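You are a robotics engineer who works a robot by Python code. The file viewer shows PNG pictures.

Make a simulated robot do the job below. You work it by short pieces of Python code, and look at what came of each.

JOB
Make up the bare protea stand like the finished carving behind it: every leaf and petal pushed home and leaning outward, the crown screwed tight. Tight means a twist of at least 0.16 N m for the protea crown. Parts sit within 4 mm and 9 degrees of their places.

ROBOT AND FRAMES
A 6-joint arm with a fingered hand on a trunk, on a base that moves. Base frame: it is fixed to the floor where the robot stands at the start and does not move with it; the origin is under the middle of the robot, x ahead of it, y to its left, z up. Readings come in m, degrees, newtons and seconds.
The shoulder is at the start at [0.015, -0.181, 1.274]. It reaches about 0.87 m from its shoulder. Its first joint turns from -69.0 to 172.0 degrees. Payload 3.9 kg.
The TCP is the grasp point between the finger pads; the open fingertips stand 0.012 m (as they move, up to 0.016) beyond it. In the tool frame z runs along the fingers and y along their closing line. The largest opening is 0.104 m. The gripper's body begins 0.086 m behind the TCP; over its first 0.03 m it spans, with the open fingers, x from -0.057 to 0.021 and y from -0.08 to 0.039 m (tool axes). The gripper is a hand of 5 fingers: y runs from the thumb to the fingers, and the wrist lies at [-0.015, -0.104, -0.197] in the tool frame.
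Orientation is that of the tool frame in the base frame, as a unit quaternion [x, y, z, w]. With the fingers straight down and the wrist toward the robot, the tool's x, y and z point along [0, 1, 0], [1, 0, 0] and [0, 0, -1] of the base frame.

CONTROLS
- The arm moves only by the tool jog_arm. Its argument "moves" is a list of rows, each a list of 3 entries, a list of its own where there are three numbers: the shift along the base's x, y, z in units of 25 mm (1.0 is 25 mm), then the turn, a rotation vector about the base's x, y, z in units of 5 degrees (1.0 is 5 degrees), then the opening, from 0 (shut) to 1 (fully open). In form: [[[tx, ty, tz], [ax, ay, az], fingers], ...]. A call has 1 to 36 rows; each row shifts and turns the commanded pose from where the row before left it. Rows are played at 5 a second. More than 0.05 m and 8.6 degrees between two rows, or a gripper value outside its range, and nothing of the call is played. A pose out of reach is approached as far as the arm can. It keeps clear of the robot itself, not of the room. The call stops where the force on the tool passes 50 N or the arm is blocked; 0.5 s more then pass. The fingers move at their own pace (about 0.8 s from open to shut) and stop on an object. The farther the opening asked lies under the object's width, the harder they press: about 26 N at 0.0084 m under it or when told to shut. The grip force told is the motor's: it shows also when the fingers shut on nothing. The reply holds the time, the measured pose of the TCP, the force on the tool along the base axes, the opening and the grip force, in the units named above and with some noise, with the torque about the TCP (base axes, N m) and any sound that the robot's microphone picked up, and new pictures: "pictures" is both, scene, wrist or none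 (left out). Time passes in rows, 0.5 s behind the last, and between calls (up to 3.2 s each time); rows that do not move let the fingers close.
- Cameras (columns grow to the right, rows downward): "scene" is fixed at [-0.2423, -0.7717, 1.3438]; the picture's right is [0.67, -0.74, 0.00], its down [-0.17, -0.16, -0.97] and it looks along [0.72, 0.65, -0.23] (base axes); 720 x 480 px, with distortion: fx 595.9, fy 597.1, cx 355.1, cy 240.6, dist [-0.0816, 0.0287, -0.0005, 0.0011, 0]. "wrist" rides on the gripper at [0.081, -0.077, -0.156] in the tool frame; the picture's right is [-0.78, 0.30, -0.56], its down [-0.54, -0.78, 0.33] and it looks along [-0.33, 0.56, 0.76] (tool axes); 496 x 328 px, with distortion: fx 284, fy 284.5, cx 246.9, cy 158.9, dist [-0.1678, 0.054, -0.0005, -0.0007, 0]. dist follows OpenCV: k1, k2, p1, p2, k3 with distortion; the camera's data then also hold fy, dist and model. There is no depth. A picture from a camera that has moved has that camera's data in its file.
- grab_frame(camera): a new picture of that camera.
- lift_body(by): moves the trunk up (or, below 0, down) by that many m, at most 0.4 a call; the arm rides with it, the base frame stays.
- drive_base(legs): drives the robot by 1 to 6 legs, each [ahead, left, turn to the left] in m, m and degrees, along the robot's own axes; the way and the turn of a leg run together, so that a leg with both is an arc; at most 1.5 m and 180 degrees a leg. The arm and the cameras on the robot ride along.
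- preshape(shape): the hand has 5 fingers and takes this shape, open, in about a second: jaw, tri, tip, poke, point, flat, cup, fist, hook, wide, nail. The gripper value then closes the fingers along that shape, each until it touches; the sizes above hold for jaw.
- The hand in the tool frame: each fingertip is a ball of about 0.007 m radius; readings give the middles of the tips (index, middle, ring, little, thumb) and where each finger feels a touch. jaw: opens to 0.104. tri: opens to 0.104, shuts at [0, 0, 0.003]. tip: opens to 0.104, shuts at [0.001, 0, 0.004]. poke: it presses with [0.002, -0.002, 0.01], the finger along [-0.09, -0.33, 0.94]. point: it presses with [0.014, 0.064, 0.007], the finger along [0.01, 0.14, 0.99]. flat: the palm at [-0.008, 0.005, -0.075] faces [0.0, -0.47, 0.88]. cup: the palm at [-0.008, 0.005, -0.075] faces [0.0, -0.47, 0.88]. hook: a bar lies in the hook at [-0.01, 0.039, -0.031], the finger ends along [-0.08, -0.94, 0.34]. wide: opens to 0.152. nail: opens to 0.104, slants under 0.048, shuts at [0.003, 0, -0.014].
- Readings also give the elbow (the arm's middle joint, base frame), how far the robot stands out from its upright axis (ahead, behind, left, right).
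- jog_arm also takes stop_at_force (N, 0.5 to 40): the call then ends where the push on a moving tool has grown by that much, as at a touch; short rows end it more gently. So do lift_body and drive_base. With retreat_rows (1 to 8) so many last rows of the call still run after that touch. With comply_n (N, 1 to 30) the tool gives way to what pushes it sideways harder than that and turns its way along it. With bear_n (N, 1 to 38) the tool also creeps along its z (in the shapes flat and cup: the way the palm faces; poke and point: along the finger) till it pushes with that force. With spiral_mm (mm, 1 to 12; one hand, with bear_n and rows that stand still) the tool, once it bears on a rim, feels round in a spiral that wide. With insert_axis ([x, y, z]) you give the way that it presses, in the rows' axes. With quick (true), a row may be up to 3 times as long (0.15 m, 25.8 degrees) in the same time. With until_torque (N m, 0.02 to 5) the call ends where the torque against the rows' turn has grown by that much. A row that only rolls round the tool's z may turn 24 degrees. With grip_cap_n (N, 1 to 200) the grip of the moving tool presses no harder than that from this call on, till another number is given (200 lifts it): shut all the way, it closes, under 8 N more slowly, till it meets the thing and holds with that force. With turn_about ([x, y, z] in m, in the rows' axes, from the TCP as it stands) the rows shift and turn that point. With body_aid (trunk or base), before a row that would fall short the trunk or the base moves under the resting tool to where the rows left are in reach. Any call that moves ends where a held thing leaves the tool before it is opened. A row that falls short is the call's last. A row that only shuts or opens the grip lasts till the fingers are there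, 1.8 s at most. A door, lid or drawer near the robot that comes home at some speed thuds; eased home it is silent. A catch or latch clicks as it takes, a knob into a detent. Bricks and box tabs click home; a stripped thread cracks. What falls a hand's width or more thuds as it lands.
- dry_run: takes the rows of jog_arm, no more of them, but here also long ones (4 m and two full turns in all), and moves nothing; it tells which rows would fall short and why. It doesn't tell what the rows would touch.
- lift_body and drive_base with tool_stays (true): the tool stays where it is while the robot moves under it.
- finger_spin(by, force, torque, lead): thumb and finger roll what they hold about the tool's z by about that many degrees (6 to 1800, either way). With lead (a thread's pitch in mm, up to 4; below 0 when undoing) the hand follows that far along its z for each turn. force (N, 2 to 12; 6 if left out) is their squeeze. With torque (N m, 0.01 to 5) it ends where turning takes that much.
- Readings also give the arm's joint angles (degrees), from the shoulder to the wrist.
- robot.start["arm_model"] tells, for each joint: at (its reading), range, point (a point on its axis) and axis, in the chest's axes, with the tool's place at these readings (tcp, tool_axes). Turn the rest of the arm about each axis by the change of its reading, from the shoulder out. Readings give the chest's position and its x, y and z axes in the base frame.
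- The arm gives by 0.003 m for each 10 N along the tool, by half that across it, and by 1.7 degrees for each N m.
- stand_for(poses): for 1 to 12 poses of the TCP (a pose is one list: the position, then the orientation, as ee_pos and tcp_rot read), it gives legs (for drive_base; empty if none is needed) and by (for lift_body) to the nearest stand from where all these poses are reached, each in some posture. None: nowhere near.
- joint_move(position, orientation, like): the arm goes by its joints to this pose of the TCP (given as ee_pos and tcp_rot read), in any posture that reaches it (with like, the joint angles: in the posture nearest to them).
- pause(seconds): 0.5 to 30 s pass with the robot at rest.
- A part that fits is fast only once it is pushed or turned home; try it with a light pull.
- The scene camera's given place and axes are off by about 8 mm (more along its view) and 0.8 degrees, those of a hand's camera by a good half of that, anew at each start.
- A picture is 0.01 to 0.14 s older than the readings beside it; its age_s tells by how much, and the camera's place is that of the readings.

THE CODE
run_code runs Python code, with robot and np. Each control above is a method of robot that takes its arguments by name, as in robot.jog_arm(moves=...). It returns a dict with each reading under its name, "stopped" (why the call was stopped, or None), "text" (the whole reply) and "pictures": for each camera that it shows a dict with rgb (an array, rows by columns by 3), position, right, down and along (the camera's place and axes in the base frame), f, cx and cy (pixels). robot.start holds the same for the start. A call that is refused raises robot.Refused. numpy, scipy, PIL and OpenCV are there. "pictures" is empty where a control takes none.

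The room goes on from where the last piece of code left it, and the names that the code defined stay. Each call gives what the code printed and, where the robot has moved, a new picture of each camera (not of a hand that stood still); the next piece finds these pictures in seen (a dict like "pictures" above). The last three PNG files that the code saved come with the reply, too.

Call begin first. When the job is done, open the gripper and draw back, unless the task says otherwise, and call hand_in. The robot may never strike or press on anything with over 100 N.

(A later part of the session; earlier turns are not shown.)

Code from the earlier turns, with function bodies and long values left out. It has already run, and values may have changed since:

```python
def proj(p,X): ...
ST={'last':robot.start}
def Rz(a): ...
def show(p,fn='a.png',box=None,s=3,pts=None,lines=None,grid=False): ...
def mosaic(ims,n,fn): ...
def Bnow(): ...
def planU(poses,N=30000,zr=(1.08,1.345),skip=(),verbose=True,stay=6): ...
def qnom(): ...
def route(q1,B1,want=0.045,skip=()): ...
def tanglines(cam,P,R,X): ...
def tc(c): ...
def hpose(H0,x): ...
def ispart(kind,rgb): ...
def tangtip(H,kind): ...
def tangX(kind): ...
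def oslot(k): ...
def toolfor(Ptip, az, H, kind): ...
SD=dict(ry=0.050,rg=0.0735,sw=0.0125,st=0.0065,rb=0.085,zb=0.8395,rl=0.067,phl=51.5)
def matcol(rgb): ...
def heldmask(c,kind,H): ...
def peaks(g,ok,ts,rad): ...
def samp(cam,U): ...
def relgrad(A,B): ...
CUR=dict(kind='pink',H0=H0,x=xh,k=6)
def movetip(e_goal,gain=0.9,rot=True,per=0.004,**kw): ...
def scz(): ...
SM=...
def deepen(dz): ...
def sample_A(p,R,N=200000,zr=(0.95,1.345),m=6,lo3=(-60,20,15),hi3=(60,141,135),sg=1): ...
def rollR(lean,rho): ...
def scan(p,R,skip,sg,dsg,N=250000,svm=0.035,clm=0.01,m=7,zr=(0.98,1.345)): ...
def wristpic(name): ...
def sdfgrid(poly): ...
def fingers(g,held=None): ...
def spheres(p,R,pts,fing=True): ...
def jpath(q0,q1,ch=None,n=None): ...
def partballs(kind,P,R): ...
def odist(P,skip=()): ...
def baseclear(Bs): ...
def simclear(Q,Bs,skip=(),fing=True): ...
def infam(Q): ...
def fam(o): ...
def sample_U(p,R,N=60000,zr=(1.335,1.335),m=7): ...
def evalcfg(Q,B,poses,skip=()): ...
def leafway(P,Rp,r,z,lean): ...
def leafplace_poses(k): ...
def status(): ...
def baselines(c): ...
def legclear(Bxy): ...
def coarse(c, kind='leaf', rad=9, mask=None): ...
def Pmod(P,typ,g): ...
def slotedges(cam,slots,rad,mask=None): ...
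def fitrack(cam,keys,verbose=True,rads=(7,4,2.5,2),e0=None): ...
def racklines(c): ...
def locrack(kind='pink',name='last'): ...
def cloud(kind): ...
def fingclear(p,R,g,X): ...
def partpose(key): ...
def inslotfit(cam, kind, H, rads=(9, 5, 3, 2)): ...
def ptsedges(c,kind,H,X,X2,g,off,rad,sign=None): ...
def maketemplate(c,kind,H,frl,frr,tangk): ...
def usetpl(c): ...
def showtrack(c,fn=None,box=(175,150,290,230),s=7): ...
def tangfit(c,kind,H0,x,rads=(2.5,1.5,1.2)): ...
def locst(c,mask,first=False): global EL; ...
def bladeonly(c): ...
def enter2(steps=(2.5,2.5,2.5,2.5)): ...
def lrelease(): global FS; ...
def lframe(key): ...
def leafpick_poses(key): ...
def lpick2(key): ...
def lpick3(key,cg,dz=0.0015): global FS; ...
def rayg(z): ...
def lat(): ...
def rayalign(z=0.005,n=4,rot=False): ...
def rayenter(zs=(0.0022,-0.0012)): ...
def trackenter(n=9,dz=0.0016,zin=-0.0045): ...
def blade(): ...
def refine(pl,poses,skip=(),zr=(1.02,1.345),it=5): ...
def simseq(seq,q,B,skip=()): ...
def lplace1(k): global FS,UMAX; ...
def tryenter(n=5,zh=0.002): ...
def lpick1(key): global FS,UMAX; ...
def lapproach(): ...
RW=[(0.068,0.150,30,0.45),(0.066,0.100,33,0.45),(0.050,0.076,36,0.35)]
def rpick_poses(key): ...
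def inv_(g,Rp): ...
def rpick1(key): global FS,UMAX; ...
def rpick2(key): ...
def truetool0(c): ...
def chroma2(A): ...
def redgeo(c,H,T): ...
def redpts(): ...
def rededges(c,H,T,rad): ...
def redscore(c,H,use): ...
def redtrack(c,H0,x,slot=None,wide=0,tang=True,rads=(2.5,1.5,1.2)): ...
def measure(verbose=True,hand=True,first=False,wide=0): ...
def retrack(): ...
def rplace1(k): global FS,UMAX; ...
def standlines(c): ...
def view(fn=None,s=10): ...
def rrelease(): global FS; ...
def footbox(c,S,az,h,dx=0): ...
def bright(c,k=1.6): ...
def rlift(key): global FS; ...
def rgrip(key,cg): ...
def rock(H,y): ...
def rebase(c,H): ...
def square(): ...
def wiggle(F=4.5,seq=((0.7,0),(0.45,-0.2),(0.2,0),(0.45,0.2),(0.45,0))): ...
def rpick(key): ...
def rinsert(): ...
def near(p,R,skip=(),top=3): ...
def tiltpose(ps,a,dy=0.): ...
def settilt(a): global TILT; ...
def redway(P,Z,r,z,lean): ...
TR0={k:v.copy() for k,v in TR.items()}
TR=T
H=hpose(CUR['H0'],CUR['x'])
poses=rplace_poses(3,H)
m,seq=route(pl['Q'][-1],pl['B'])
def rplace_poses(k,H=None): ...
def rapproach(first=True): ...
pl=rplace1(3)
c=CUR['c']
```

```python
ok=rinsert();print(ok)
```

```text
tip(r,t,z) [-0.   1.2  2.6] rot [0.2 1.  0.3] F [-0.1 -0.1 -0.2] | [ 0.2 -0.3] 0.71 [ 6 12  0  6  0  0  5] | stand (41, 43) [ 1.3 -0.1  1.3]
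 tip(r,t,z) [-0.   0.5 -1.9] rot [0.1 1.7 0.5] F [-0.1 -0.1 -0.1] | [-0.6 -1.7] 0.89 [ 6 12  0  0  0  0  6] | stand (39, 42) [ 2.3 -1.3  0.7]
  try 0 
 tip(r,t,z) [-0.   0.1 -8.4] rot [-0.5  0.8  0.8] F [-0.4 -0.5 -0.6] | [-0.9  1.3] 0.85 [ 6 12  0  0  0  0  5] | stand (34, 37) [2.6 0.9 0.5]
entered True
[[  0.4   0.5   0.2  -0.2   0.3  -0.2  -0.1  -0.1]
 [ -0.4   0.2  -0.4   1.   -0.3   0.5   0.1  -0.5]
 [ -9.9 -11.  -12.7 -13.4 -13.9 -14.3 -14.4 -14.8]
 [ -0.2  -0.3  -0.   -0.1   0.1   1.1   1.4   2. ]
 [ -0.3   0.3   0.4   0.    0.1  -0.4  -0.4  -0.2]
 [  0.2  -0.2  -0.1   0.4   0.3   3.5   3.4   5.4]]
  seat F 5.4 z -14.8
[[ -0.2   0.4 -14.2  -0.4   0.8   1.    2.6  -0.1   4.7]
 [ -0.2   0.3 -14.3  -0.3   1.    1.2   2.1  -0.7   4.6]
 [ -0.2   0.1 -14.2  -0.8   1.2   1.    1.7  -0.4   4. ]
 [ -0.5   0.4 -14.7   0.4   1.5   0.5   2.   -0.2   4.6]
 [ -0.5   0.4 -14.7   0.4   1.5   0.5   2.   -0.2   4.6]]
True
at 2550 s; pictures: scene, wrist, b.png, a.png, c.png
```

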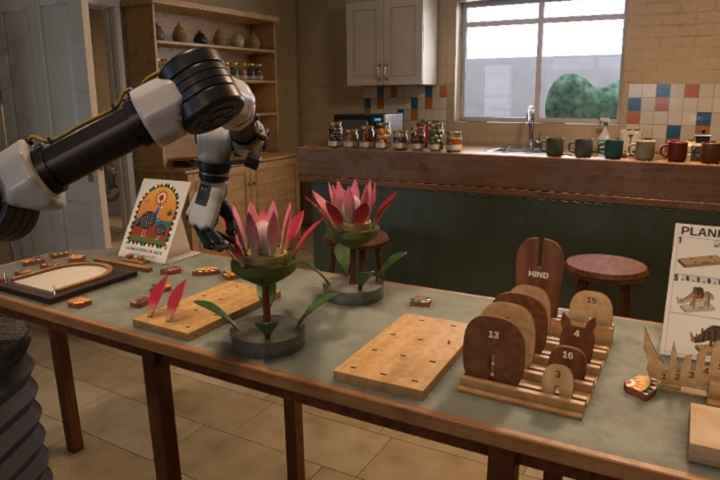

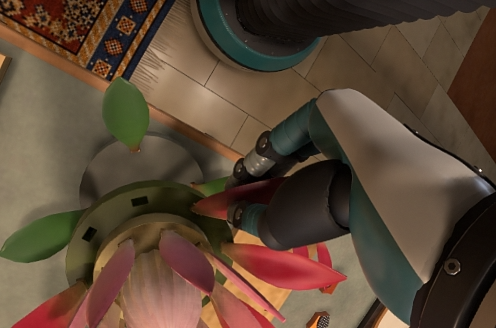

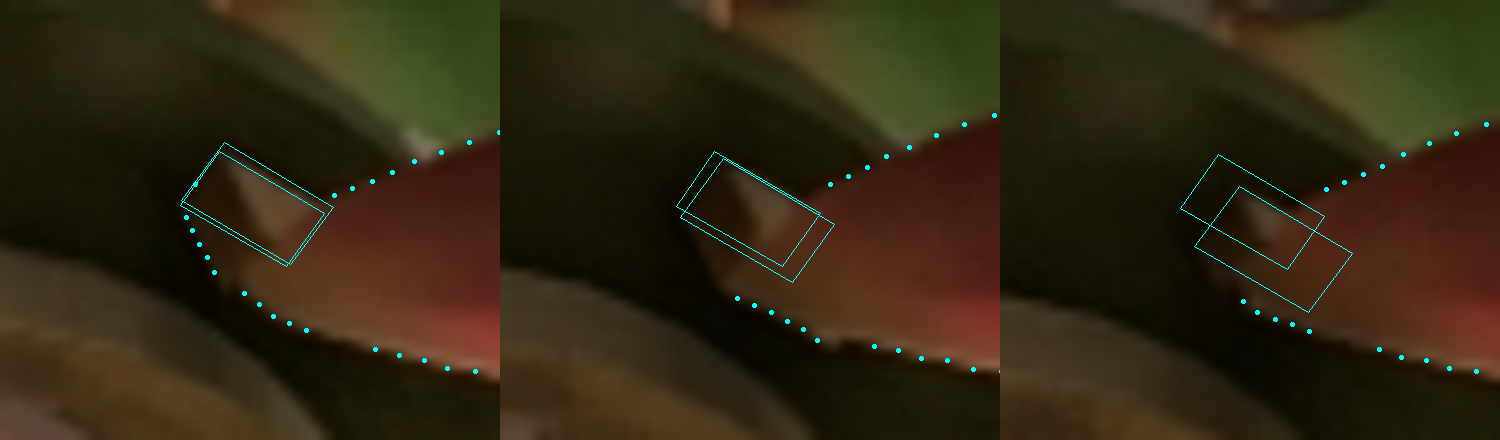

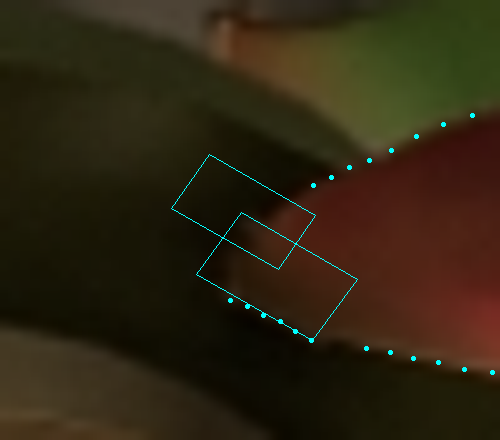

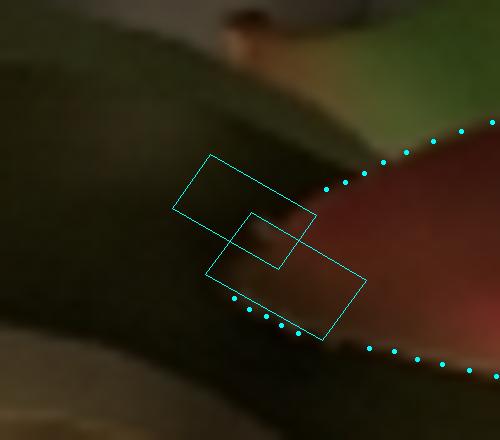

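```python
assert rrelease()
TRT=TR;TR=TR0;settilt(0.)
key=('red',0,1);pl=rpick1(key);status();assert pl['cl']>0.02
cg=rpick2(key);assert ST['last'].get('touch') is None
i0=rgrip(key,cg);i1=rlift(key);mosaic([i0,i1],2,'b.png');print((tangtip(hpose(CUR['H0'],CUR['x']),'red')*1000).round(1))
```

```text
red 3 offset mm/deg [ 2.4 -0.1  3.4 -0.9  2.1 -0.5] [43, 54, 55] med 0.16
  sc49 [ -37.  123.    0.  100.  -67.   43. -118.] [-0.01  0.32 60.2   1.21] m24 sv0.073 cl0.047
route clearance 0.046 [('lift', 1.21), ('turn', 60.2), ('xy', [-0.01, 0.32]), ('lift', 1.21)]
  left over [ 0.0031 -0.0003 -0.0013] 0.4
t2573 p [0.512  0.4904 0.9758] F [0.0, -0.8, -0.2] T [0.02, 0.04, 0.0] gap 0.0457 gf 0.2 J [-25.8, 125.3, 0.0, 97.4, -66.0, 53.0, -120.1] 
base [-0.012  0.324 60.4    1.209] uv [-0.522  0.229] baseclear 0.147 arm clear 0.077 q [ -20.  121.    0.  100.  -71.   57. -118.] tcp [0.512  0.4904 0.9758] fam True
rack fit [76, 78] 67 [-3.6  1.9  1.2] [-0.41 -0.62 -0.1 ] med 0.42
rack fit [78, 77] 60 [-2.   1.1  0.6] [-0.42 -0.77 -0.03] med 0.44
rack fit [81, 73] 39 [-0.7  0.1  1.1] [-0.19 -0.47 -0.27] med 0.37
rack fit [71, 60] 30 [-0.8  0.3  1.7] [-0.32 -0.66 -0.29] med 0.45
   err mm [-0.9  0.1 -0.9] deg [0.5 0.1 0.3]
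[-0.14, -0.01, 0.12] None
 before [-1.2 -0.9 -0.1  0.2 -0.8  0.3] 0.91 nominal tip [ 0.5 15.2 81. ]
 gap 0.0014 F [-0.09, 0.07, 0.07] [[0.0086, 0.0013, 0.0045], [-0.0076, 0.0021, 0.0049], None, None, [0.0, -0.0038, 0.0029]]
  rocked [20.  0. -1.] [ 0.1 -0.7 -0.  -0.5 -0.1  0.2] 0.88
  retrack [ 1.2  1.   0.  -0.1 -0.2  0.1] 0.93 [ 4 12  7  9  3  2  6]
[ 0.7 13.7 81.5]
at 2592 s; pictures: scene, wrist, c.png, a.png, b.png
```

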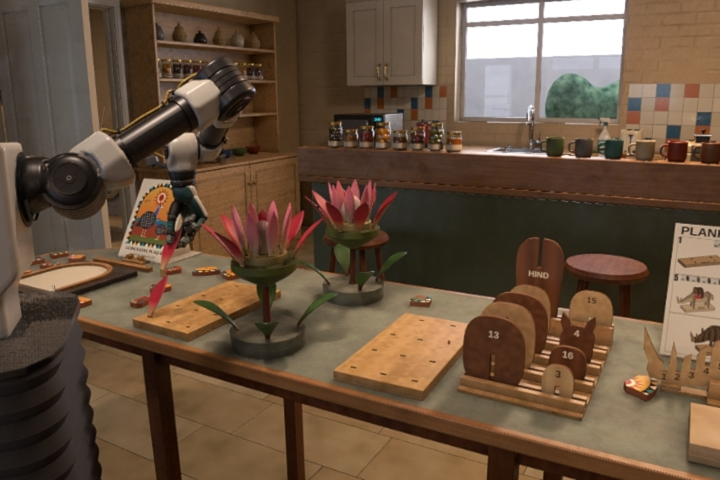

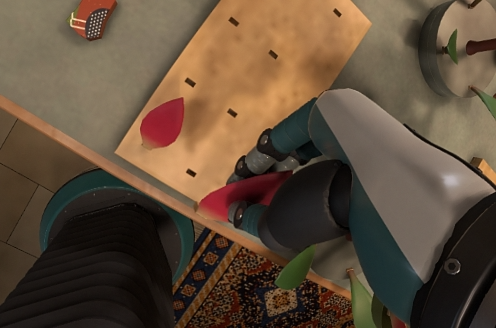

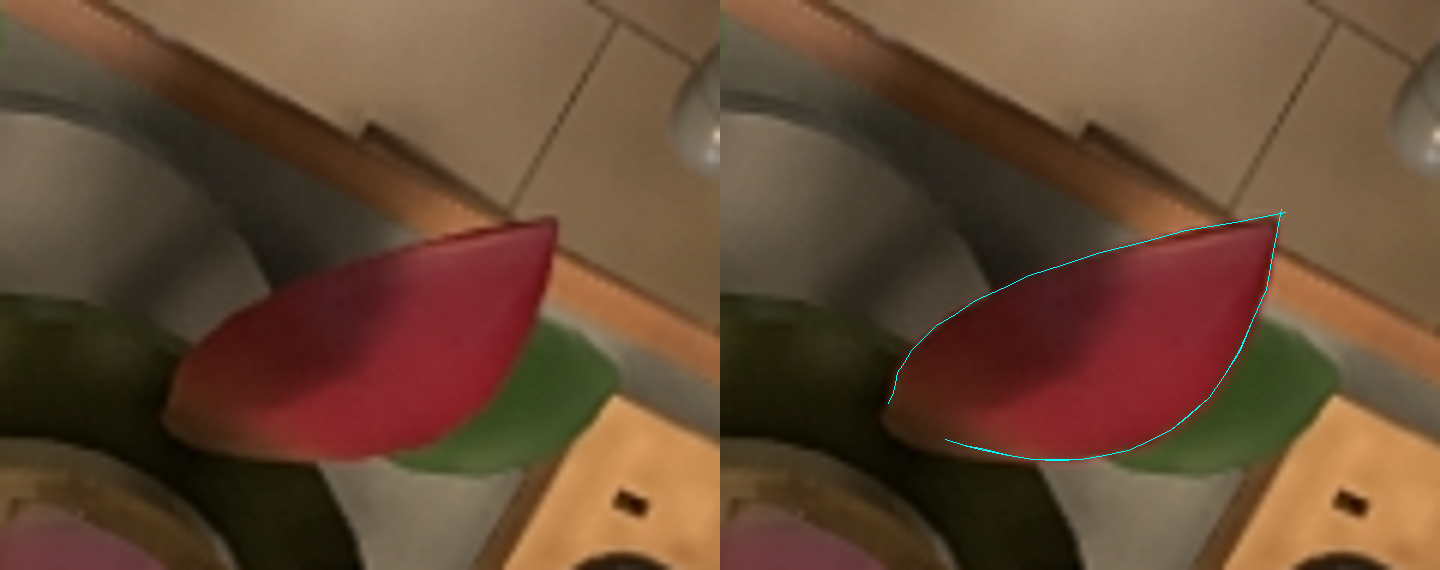

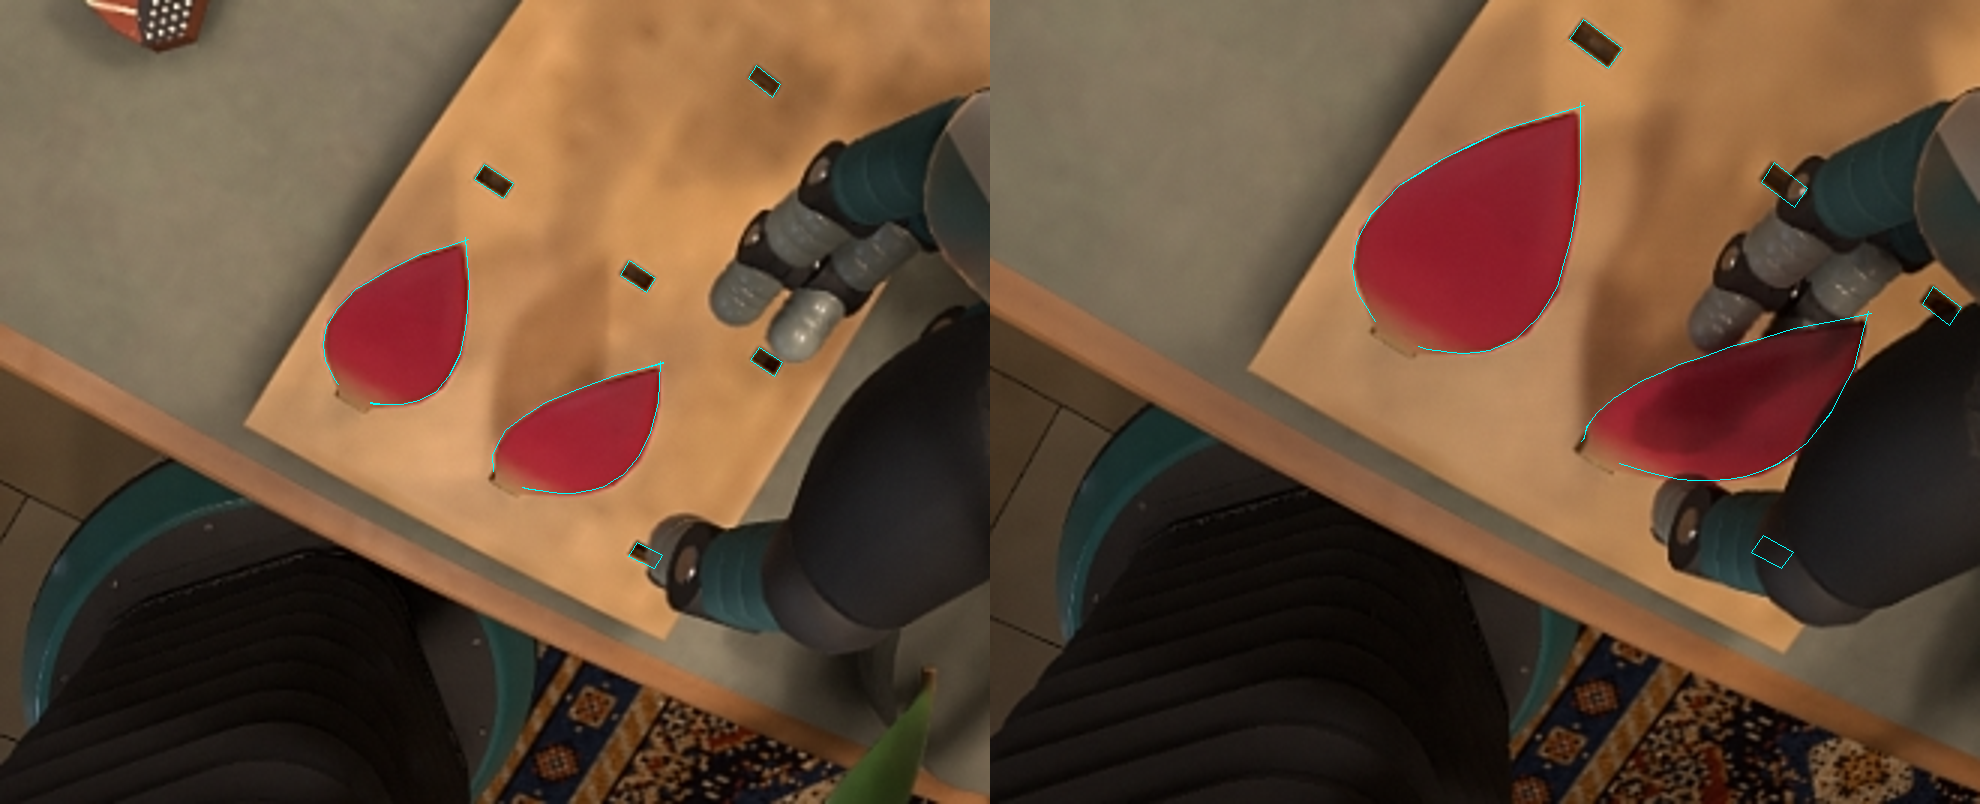

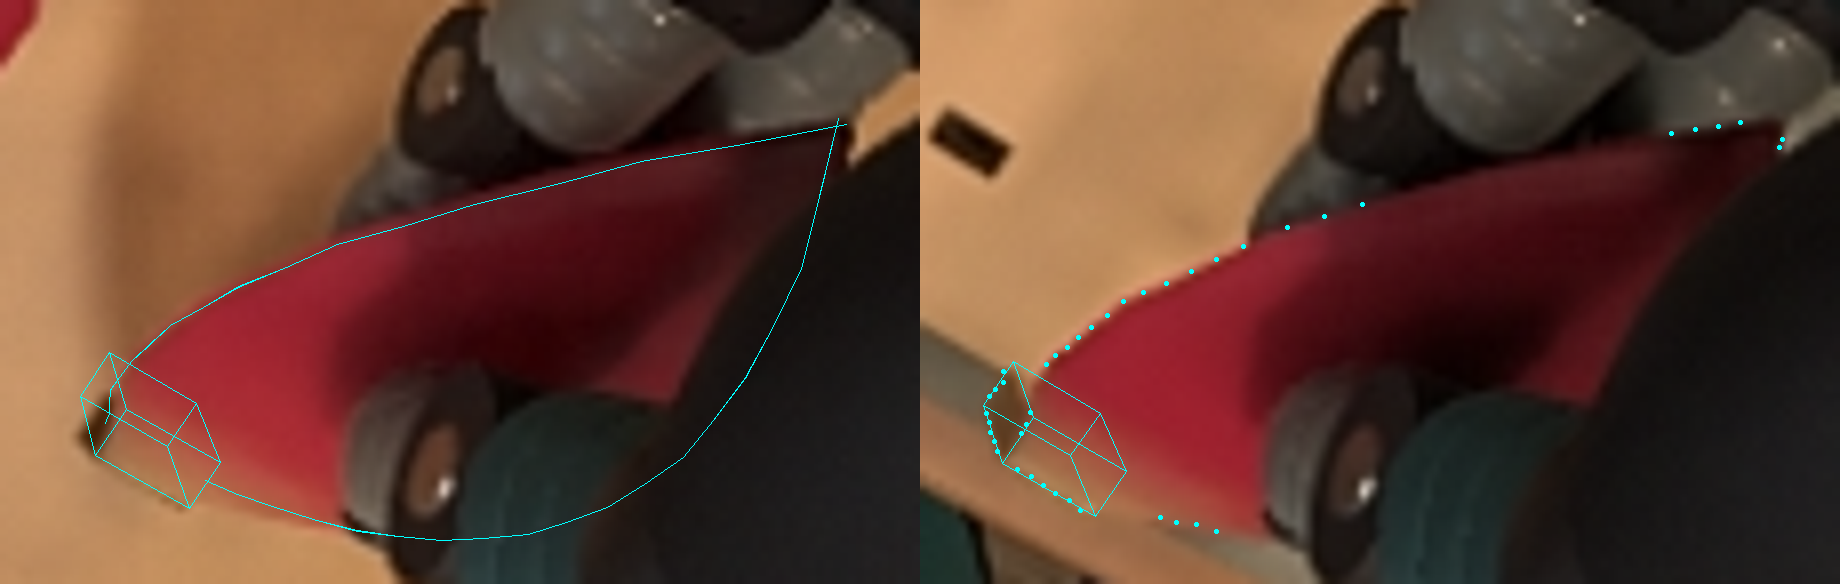

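```python
pl=rplace1(4);rapproach()
c=CUR['c'];show(bright(c,1.4),'b.png',(70,150,280,328),7,lines=standlines(c)+tanglines(tc(c),*CUR['H'],tangX('red')),pts=np.r_[CUR['E'],c['dbg'][1]])
```

```text
sc44 [-15. 121.   0.  86. -59.  74. -22.] [-0.14  0.3  31.96  1.21] m21 sv0.074 cl0.022
route clearance 0.058 [('lift', 1.21), ('xy', [-0.14, 0.3]), ('turn', 31.96), ('lift', 1.21)]
  left over [-0.0054 -0.0061 -0.0006] 0.4
t2604 p [0.4557 0.1142 1.149 ] F [-0.3, -0.8, -0.3] T [0.02, 0.01, 0.01] gap 0.0001 gf 8.9 J [0.5, 118.1, 0.0, 85.2, -62.4, 91.0, -22.8] 
base [-0.133  0.3   32.3    1.209] uv [-0.645  0.236] baseclear 0.277 arm clear 0.114 q [  9. 112.   0.  88. -68.  97. -21.] tcp [0.4557 0.1142 1.149 ] fam True
  coarse [ 3.  -1.5] 1.56
 tip(r,t,z) [48.   1.1 74.9] rot [ 0.3  0.5 -1.1] F [-0.4 -0.1 -0.1] | [ 0.1 -0.1] 0.91 [ 5 12  7  8  4  0  6] | stand (40, 45) [2.7 1.3 0.9]
 tip(r,t,z) [30.9  0.7 55.2] rot [-0.9 -1.3  1.6] F [-0.2  0.2 -0. ] | [-1.6  1.1] 0.96 [ 5 12  7  8  4  2  6] | stand (45, 46) [2.5 1.3 1.3]
 tip(r,t,z) [13.   1.4 35.1] rot [-0. -0.  0.] F [-0.4 -0.2 -0. ] | [-0.2  0.1] 0.85 [ 6 12  7  3  4  1  6] | stand (34, 35) [2.9 2.  0.9]
 tip(r,t,z) [ 4.6  4.  14.3] rot [ 0.1 -0.1 -0.2] F [ 0.   0.  -0.4] | [0.1 0. ] 0.89 [ 6 12  7  4  4  2  6] | stand (29, 31) [1.6 1.  1.8]
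 tip(r,t,z) [1.7 0.9 4.7] rot [-0.1  0.  -0.4] F [ 0.1 -0.  -0.1] | [-0.2 -0. ] 0.89 [ 6 12  7  4  4  2  6] | stand (31, 34) [1.8 1.2 1.7]
at 2612 s; pictures: scene, wrist, a.png, b.png
```

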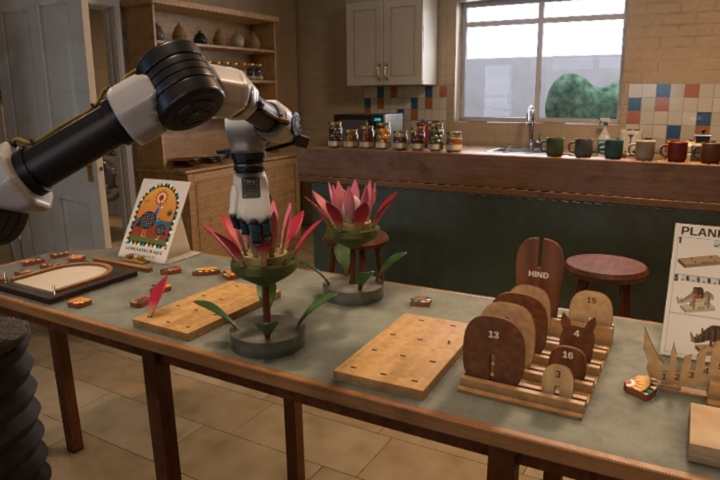

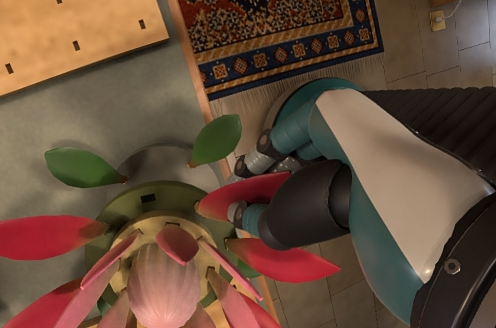

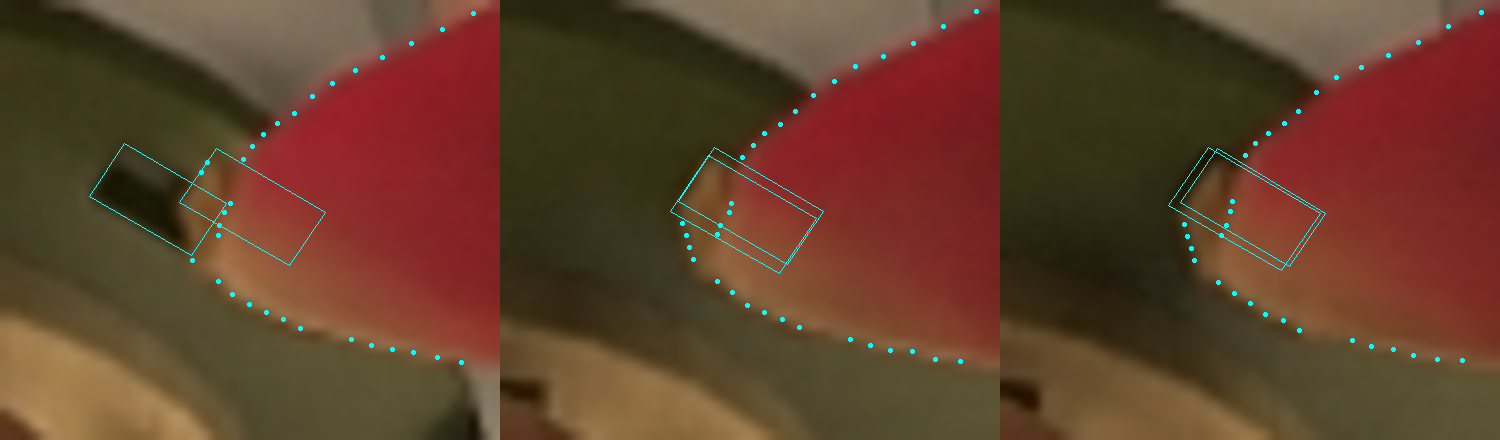

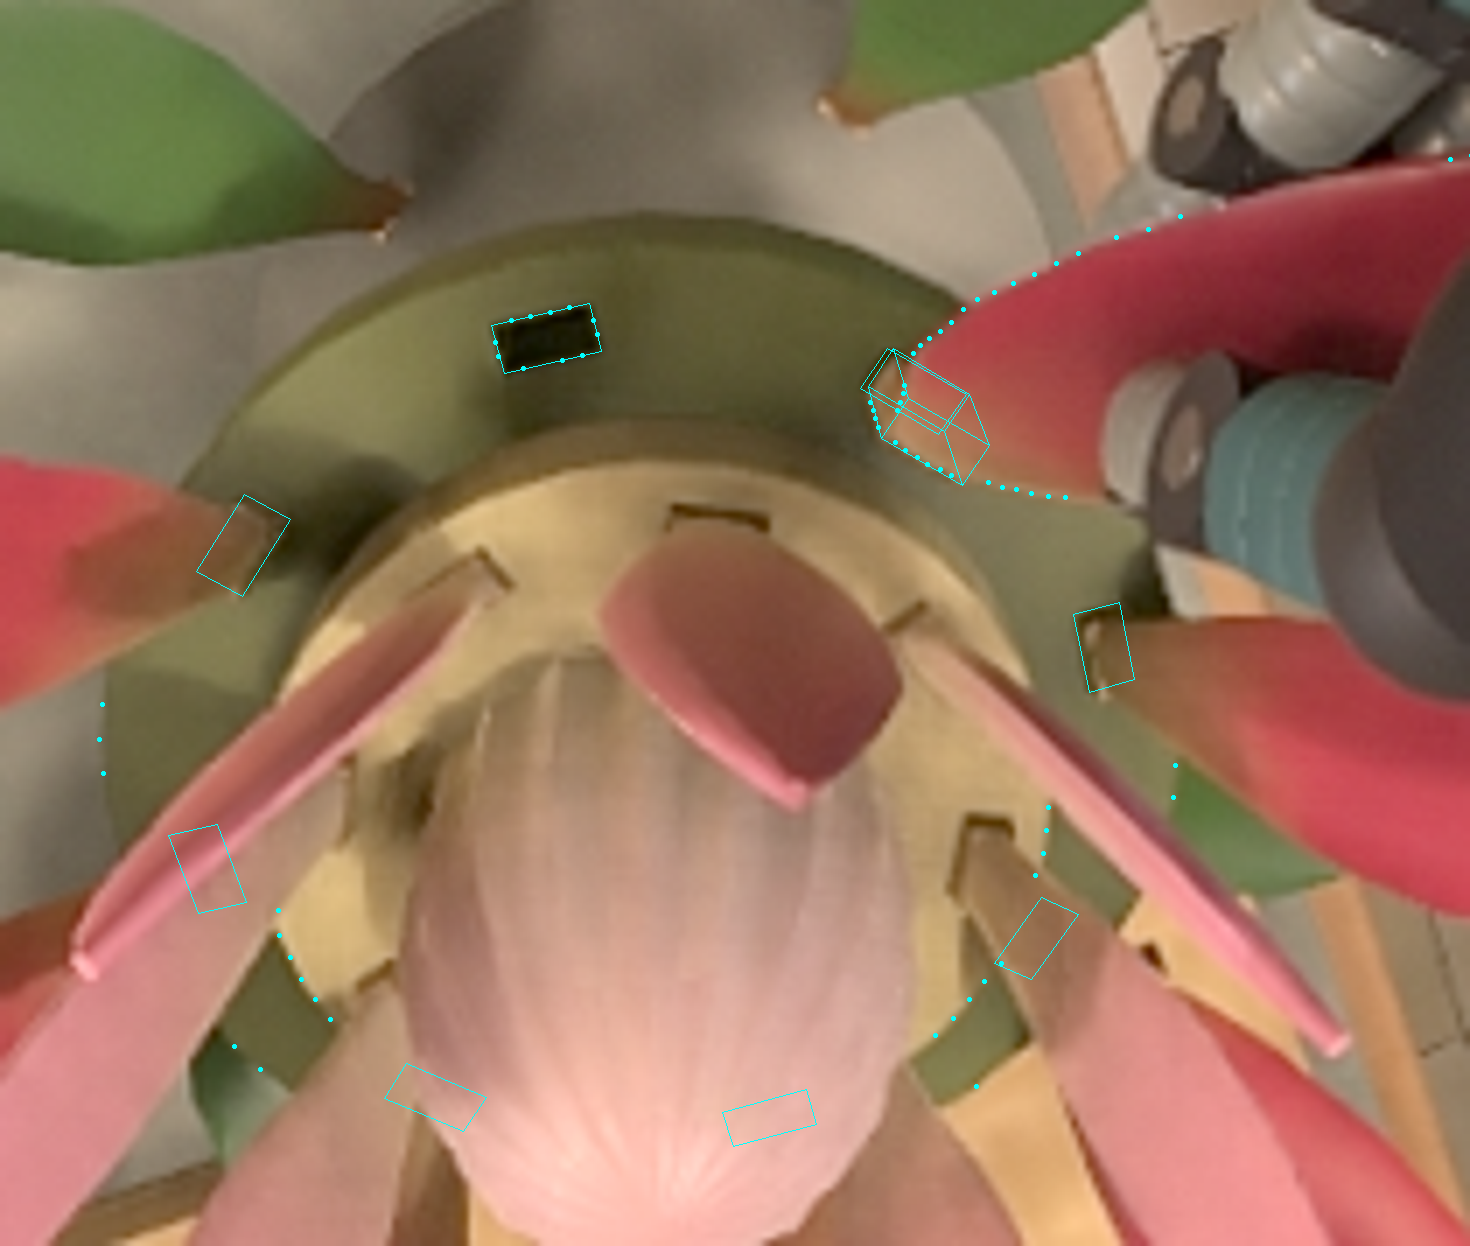

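```python
ok=rinsert();print(ok)
```

```text
tip(r,t,z) [1.  0.4 1.7] rot [ 0.7 -0.2  0.4] F [-0.5  0.2  0. ] | [0.3 0.5] 0.87 [ 5 12  7  4  4  2  6] | stand (33, 35) [1.3 1.8 1. ]
 tip(r,t,z) [ 1.1  1.1 -1.9] rot [ 1.3 -0.7  0.9] F [-0.5 -0.2  0.1] | [0.6 0.3] 1.00 [ 6 12  7  0  0  2  6] | stand (30, 30) [2.  0.7 1.6]
  try 0 
 tip(r,t,z) [ 1.1  1.  -6.9] rot [ 1.2 -0.3  1.1] F [-0.3  0.1 -0.4] | [-0.4 -0.2] 1.00 [ 6 12  7  0  0  2  6] | stand (32, 35) [1.7 1.4 0.3]
entered True
[[  0.9   1.    0.8   0.9   0.9   0.7   0.6]
 [  1.2   1.1   1.4   1.1   1.1   1.3   1.3]
 [ -8.1  -8.9 -11.1 -12.1 -12.2 -12.5 -13. ]
 [ -0.2   0.2   0.2  -0.1   0.2   1.6   2.6]
 [ -0.7  -0.2  -0.6  -0.2  -0.2   0.2   0.1]
 [  0.4   0.2  -0.   -0.3   1.    3.4   5.4]]
  seat F 5.4 z -13.0
[[  0.5   1.3 -13.    1.4   0.2   0.2   2.5   0.    5.1]
 [  0.7   1.3 -12.9   0.3  -0.1   0.6   2.   -0.1   4.9]
 [  0.5   0.8 -13.2   0.2   0.4   0.2   1.2   0.2   3.8]
 [  0.5   1.  -13.3   1.3   0.3   0.2   2.3   0.2   4.4]
 [  0.5   1.  -13.3   1.3   0.3   0.2   2.3   0.2   4.4]]
True
at 2637 s; pictures: scene, wrist, b.png, a.png, c.png
```

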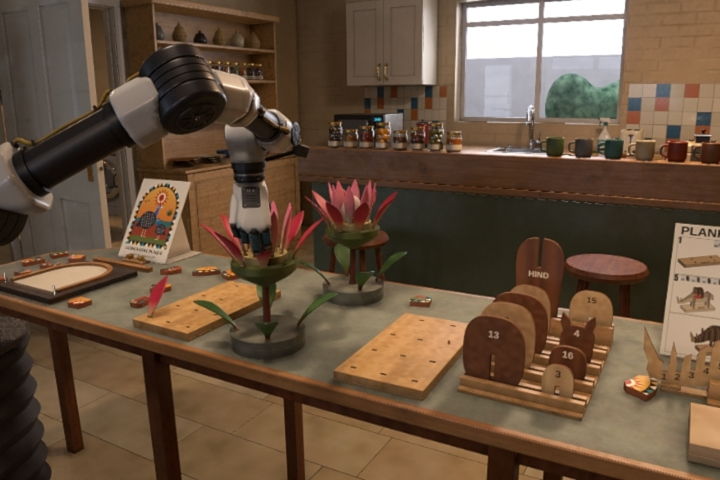

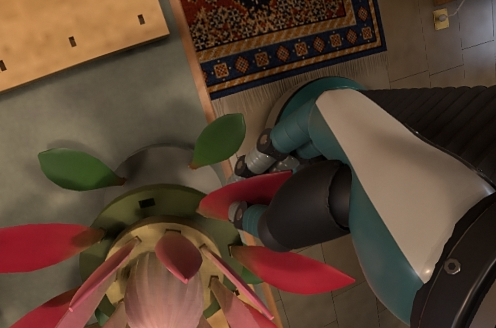

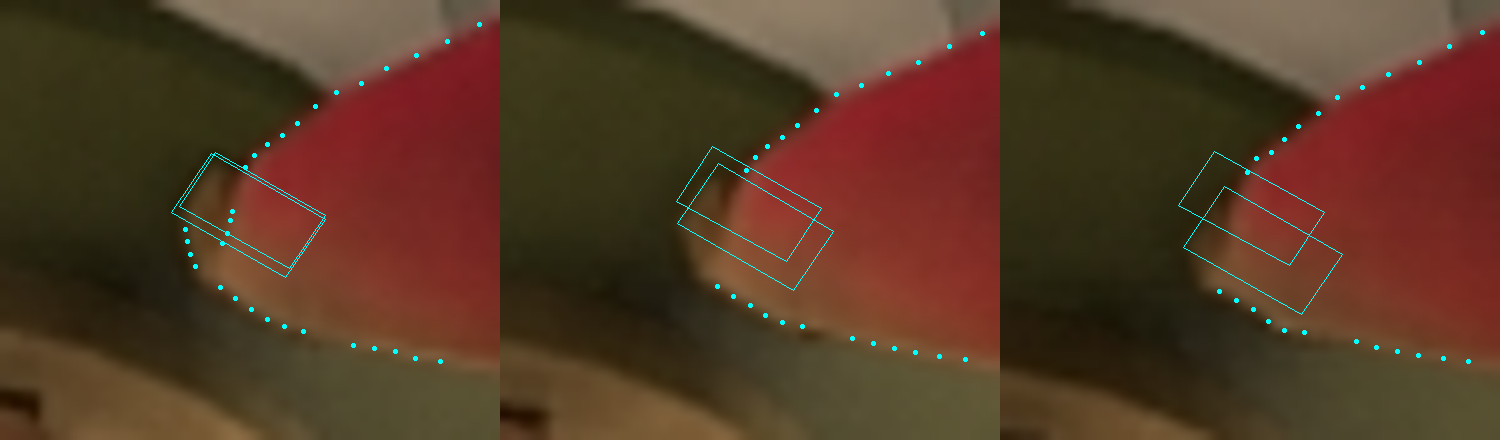

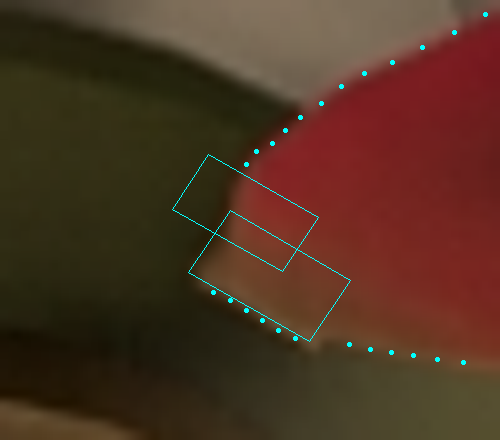

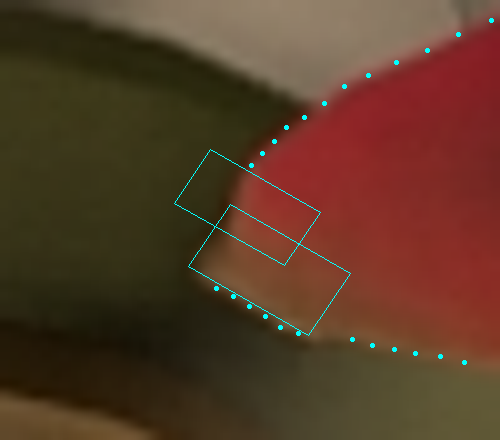

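```python
assert rrelease()
key=('red',0,0);pl=rpick1(key);status();assert pl['cl']>0.02
cg=rpick2(key);assert ST['last'].get('touch') is None
i0=rgrip(key,cg);i1=rlift(key);mosaic([i0,i1],2,'b.png');print((tangtip(hpose(CUR['H0'],CUR['x']),'red')*1000).round(1))
```

```text
red 4 offset mm/deg [ 2.   0.3  3.1  0.3  2.6 -1.1] [68, 68, 71] med 0.16
  sc50 [ -46.  127.    0.   77.  -44.   46. -141.] [-0.12  0.32 64.97  1.2 ] m20 sv0.076 cl0.079
route clearance 0.048 [('lift', 1.21), ('turn', 64.97), ('xy', [-0.12, 0.32]), ('lift', 1.2)]
  left over [ 0.0021 -0.0104 -0.0023] 0.9
t2661 p [0.4979 0.5545 0.9759] F [-0.1, -0.1, -0.4] T [0.04, -0.01, -0.02] gap 0.0458 gf 0.1 J [-37.5, 128.2, 0.0, 71.9, -47.4, 55.8, -140.0] 
base [-0.117  0.324 65.6    1.199] uv [-0.624  0.255] baseclear 0.250 arm clear 0.107 q [ -31.  124.    0.   76.  -54.   57. -137.] tcp [0.4979 0.5545 0.9759] fam True
rack fit [76] 53 [-2.1  0.3  3.2] [-0.24 -0.55  0.04] med 0.53
rack fit [80] 57 [-2.4  1.1  3. ] [-0.49 -0.46  0.02] med 0.53
rack fit [72] 45 [-0.7  1.7  2.6] [-0.83 -0.44  0.06] med 0.44
rack fit [58] 54 [-0.6  1.2  2.3] [-0.81 -0.54 -0.04] med 0.74
   err mm [-0.2 -0.1  0.2] deg [-0.2 -0.2  0.1]
[0.07, -0.13, 0.15] None
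 before [-2.3 -0.7 -1.  -0.4 -0.3  0.1] 0.76 nominal tip [-0.9 15.  79.7]
 gap 0.0021 F [-0.43, -0.05, 0.3] [[0.0087, 0.0024, 0.0031], [-0.0087, 0.0034, 0.0042], None, None, [-0.0002, -0.0026, 0.0026]]
  rocked [20.6  0.   0. ] [ 0.   0.7 -0.4 -0.8  0.3  0.2] 0.79
  retrack [ 0.7 -0.2  1.7 -0.  -0.9  0.3] 0.98 [ 6 12  7  8  4  2  6]
[-2.5 15.2 79.9]
at 2679 s; pictures: scene, wrist, c.png, a.png, b.png
```

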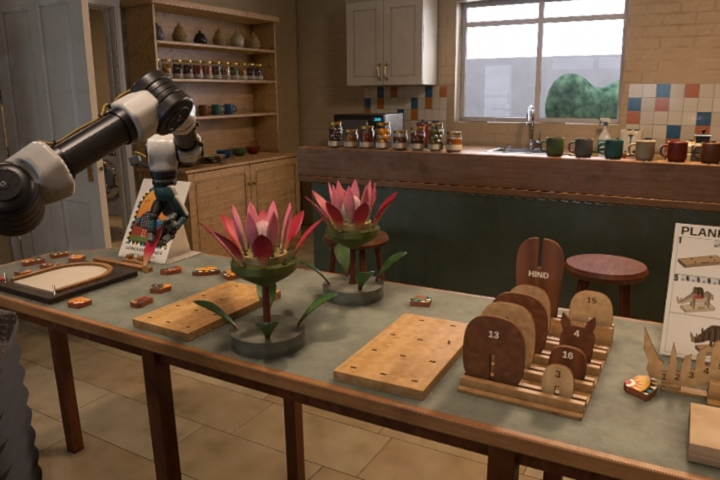

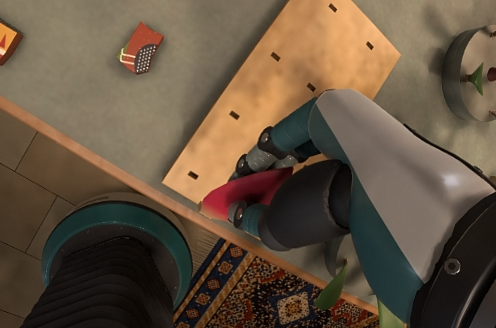

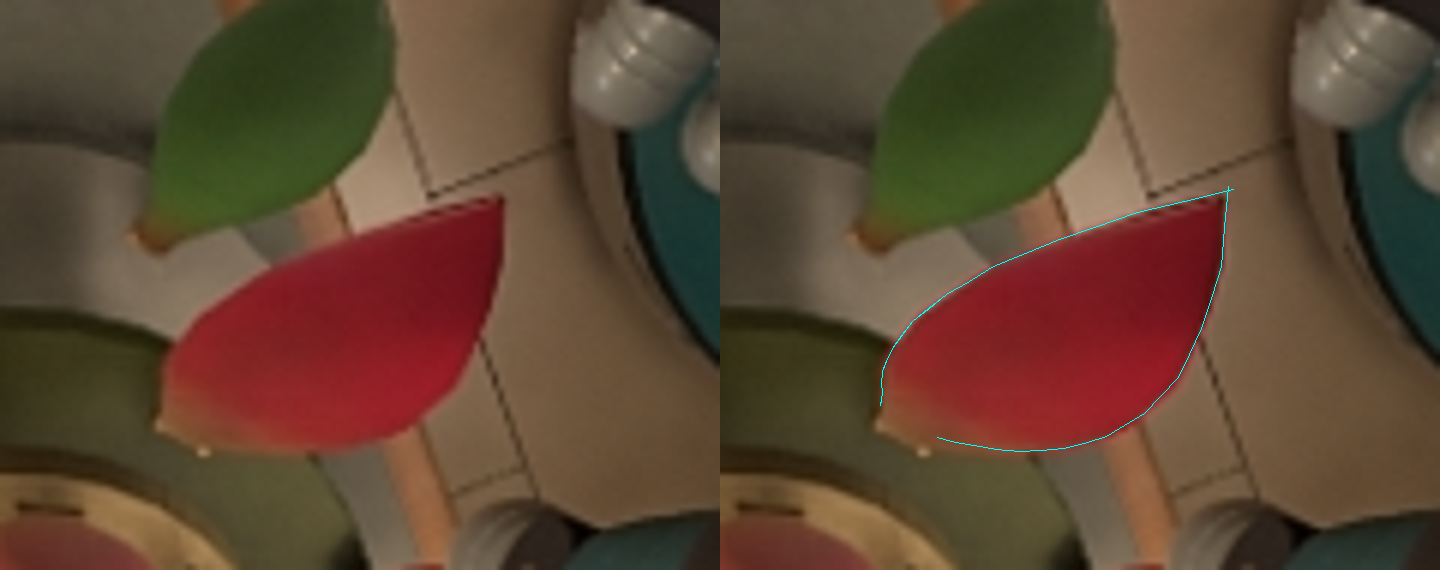

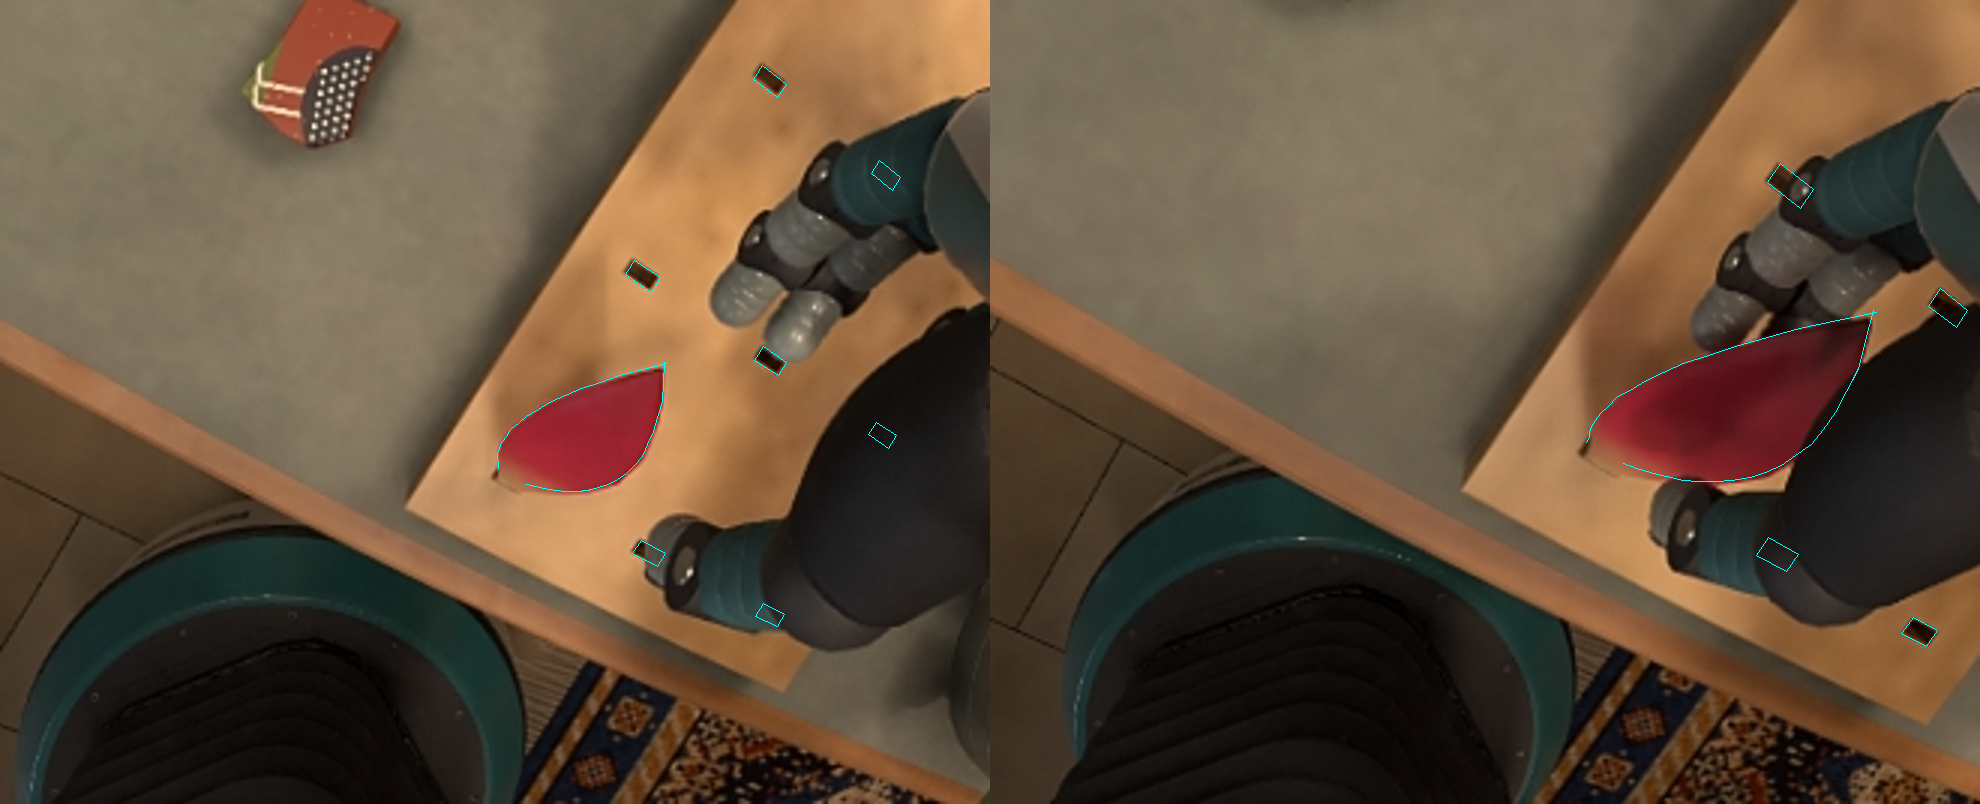

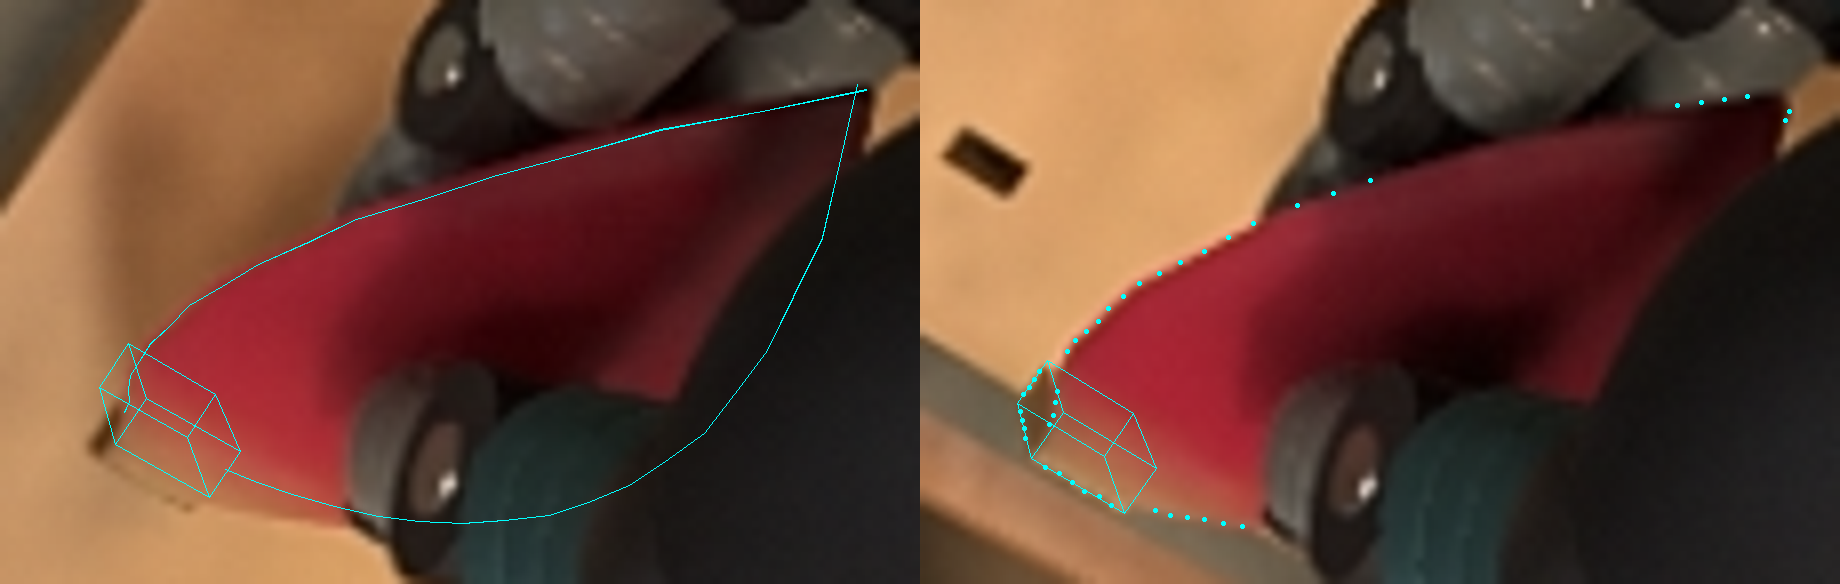

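```python
pl=rplace1(5);measure(first=True)
r=movetip([0.028,0.002,0.055],stop_at_force=2,per=0.006);assert not r['stopped'];measure();cA=CUR['c']
r=movetip([0.016,0.000,0.035],stop_at_force=2,per=0.006);assert not r['stopped'];measure();cB=CUR['c']
def nearrim(c,mask,rad=2.):
    a=np.linspace(0,2*np.pi,120,endpoint=False);er=np.c_[np.cos(a),np.sin(a),0*a];out=[]
    for ty,r_,z_ in((0,SD['ry'],SM[2]),(1,SD['rg'],SM[3]),(2,SD['rg'],SM[3]-0.012)):
        P=np.r_[SM[:2],z_]+r_*er;U=proj(c,P);T=proj(c,P+0.001*np.cross([0,0,1.],er))-U;T/=np.linalg.norm(T,axis=1)[:,None];N=np.c_[T[:,1],-T[:,0]];N*=np.sign(((proj(c,P+0.001*er)-U)*N).sum(1))[:,None]
        ts=np.arange(-rad,rad+.01,0.25);S=U[:,None]+ts[None,:,None]*N[:,None];n_=N[:,None];A=samp(c,S-1.5*n_);B=samp(c,S+1.5*n_);g=relgrad(samp(c,S-.5*n_),samp(c,S+.5*n_))
        mA=matcol(A)[min(ty,1)];mB=matcol(B)[min(ty,1)]
        ok=mA&(mB&(B.sum(2)<0.88*A.sum(2)) if ty<2 else ~mB&~ispart('pink',B))&(g>0.05*np.linalg.norm(A,axis=2))
        t,sc=peaks(g,ok,ts,rad);E=U+t[:,None]*N;k=(sc>0)&(((c['position']-P)*er).sum(1)>0.04)&(mask[np.clip(E[:,1],0,327).astype(int),np.clip(E[:,0],0,495).astype(int)]==0)
        out.append((P[k],E[k],N[k],t[k]))
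    return out
ims=[]
for c in(cA,cB):
    o=nearrim(c,heldmask(c,'red',CUR['H']))
    for P,E,N,t in o: print(len(t),t.round(1))
    ims.append(show(bright(c,1.4),None,(80,160,270,328),5,lines=standlines(c),pts=np.concatenate([a[1] for a in o]+[c['dbg'][1]])))
mosaic(ims,2,'a.png')
```

```text
sc44 [-25. 119.   0.  73. -56.  69. -80.] [-0.1   0.32 31.56  1.24] m22 sv0.071 cl0.021
route clearance 0.047 [('lift', 1.24), ('xy', [-0.1, 0.32]), ('turn', 31.56), ('lift', 1.24)]
  left over [0.0056 0.0099 0.0001] 0.8
t2690 p [0.5668 0.0822 1.1495] F [-0.3, -0.5, 0.6] T [0.0, -0.02, 0.0] gap 0.0017 gf 9.5 J [-22.6, 123.0, 0.0, 59.6, -51.9, 81.1, -89.9] 
base [-0.102  0.315 31.1    1.24 ] uv [-0.612  0.243] baseclear 0.244 arm clear 0.114 q [-18. 121.   0.  61. -55.  82. -90.] tcp [0.5668 0.0822 1.1495] fam True
  coarse [ 4.5 -1. ] 0.81
 tip(r,t,z) [48.1  2.1 76.5] rot [0.3 0.1 0.6] F [-0.2  0.   0.1] | [0. 0.] 0.87 [ 6 12  4  9  1  2  6] | stand (28, 37) [2.1 3.8 0.7]
 tip(r,t,z) [29.7  1.4 55.8] rot [0.3 0.1 0.4] F [-0.3 -0.3 -0.3] | [-0.1 -0. ] 0.85 [ 4 12  4  9  2  2  6] | stand (35, 37) [1.4 1.6 0.1]
 tip(r,t,z) [16.9 -0.  35.3] rot [0.4 0.1 0.7] F [ 0.3 -0.3 -0.4] | [0.  0.1] 0.76 [ 5 12  4  4  2  2  6] | stand (28, 32) [ 1.3  1.8 -0.2]
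18 [-0.1 -0.1  0.1  0.2  0.3  0.1  0.   0.2  0.2  0.   0.2  0.2  0.1  0.1  0.2  0.1  0.1  0. ]
1 [-0.5]
3 [ 0.8 -1.3  1.2]
22 [ 0.2  0.4  0.3  0.4  0.1  0.2  0.3  0.1 -0.   0.1  0.1 -0.   0.2 -0.1 -0.3 -0.3 -0.1 -0.   0.1 -0.2 -0.4  0.1]
1 [-0.2]
3 [-0.9 -0.7 -1.6]
at 2695 s; pictures: scene, wrist, a.png
```

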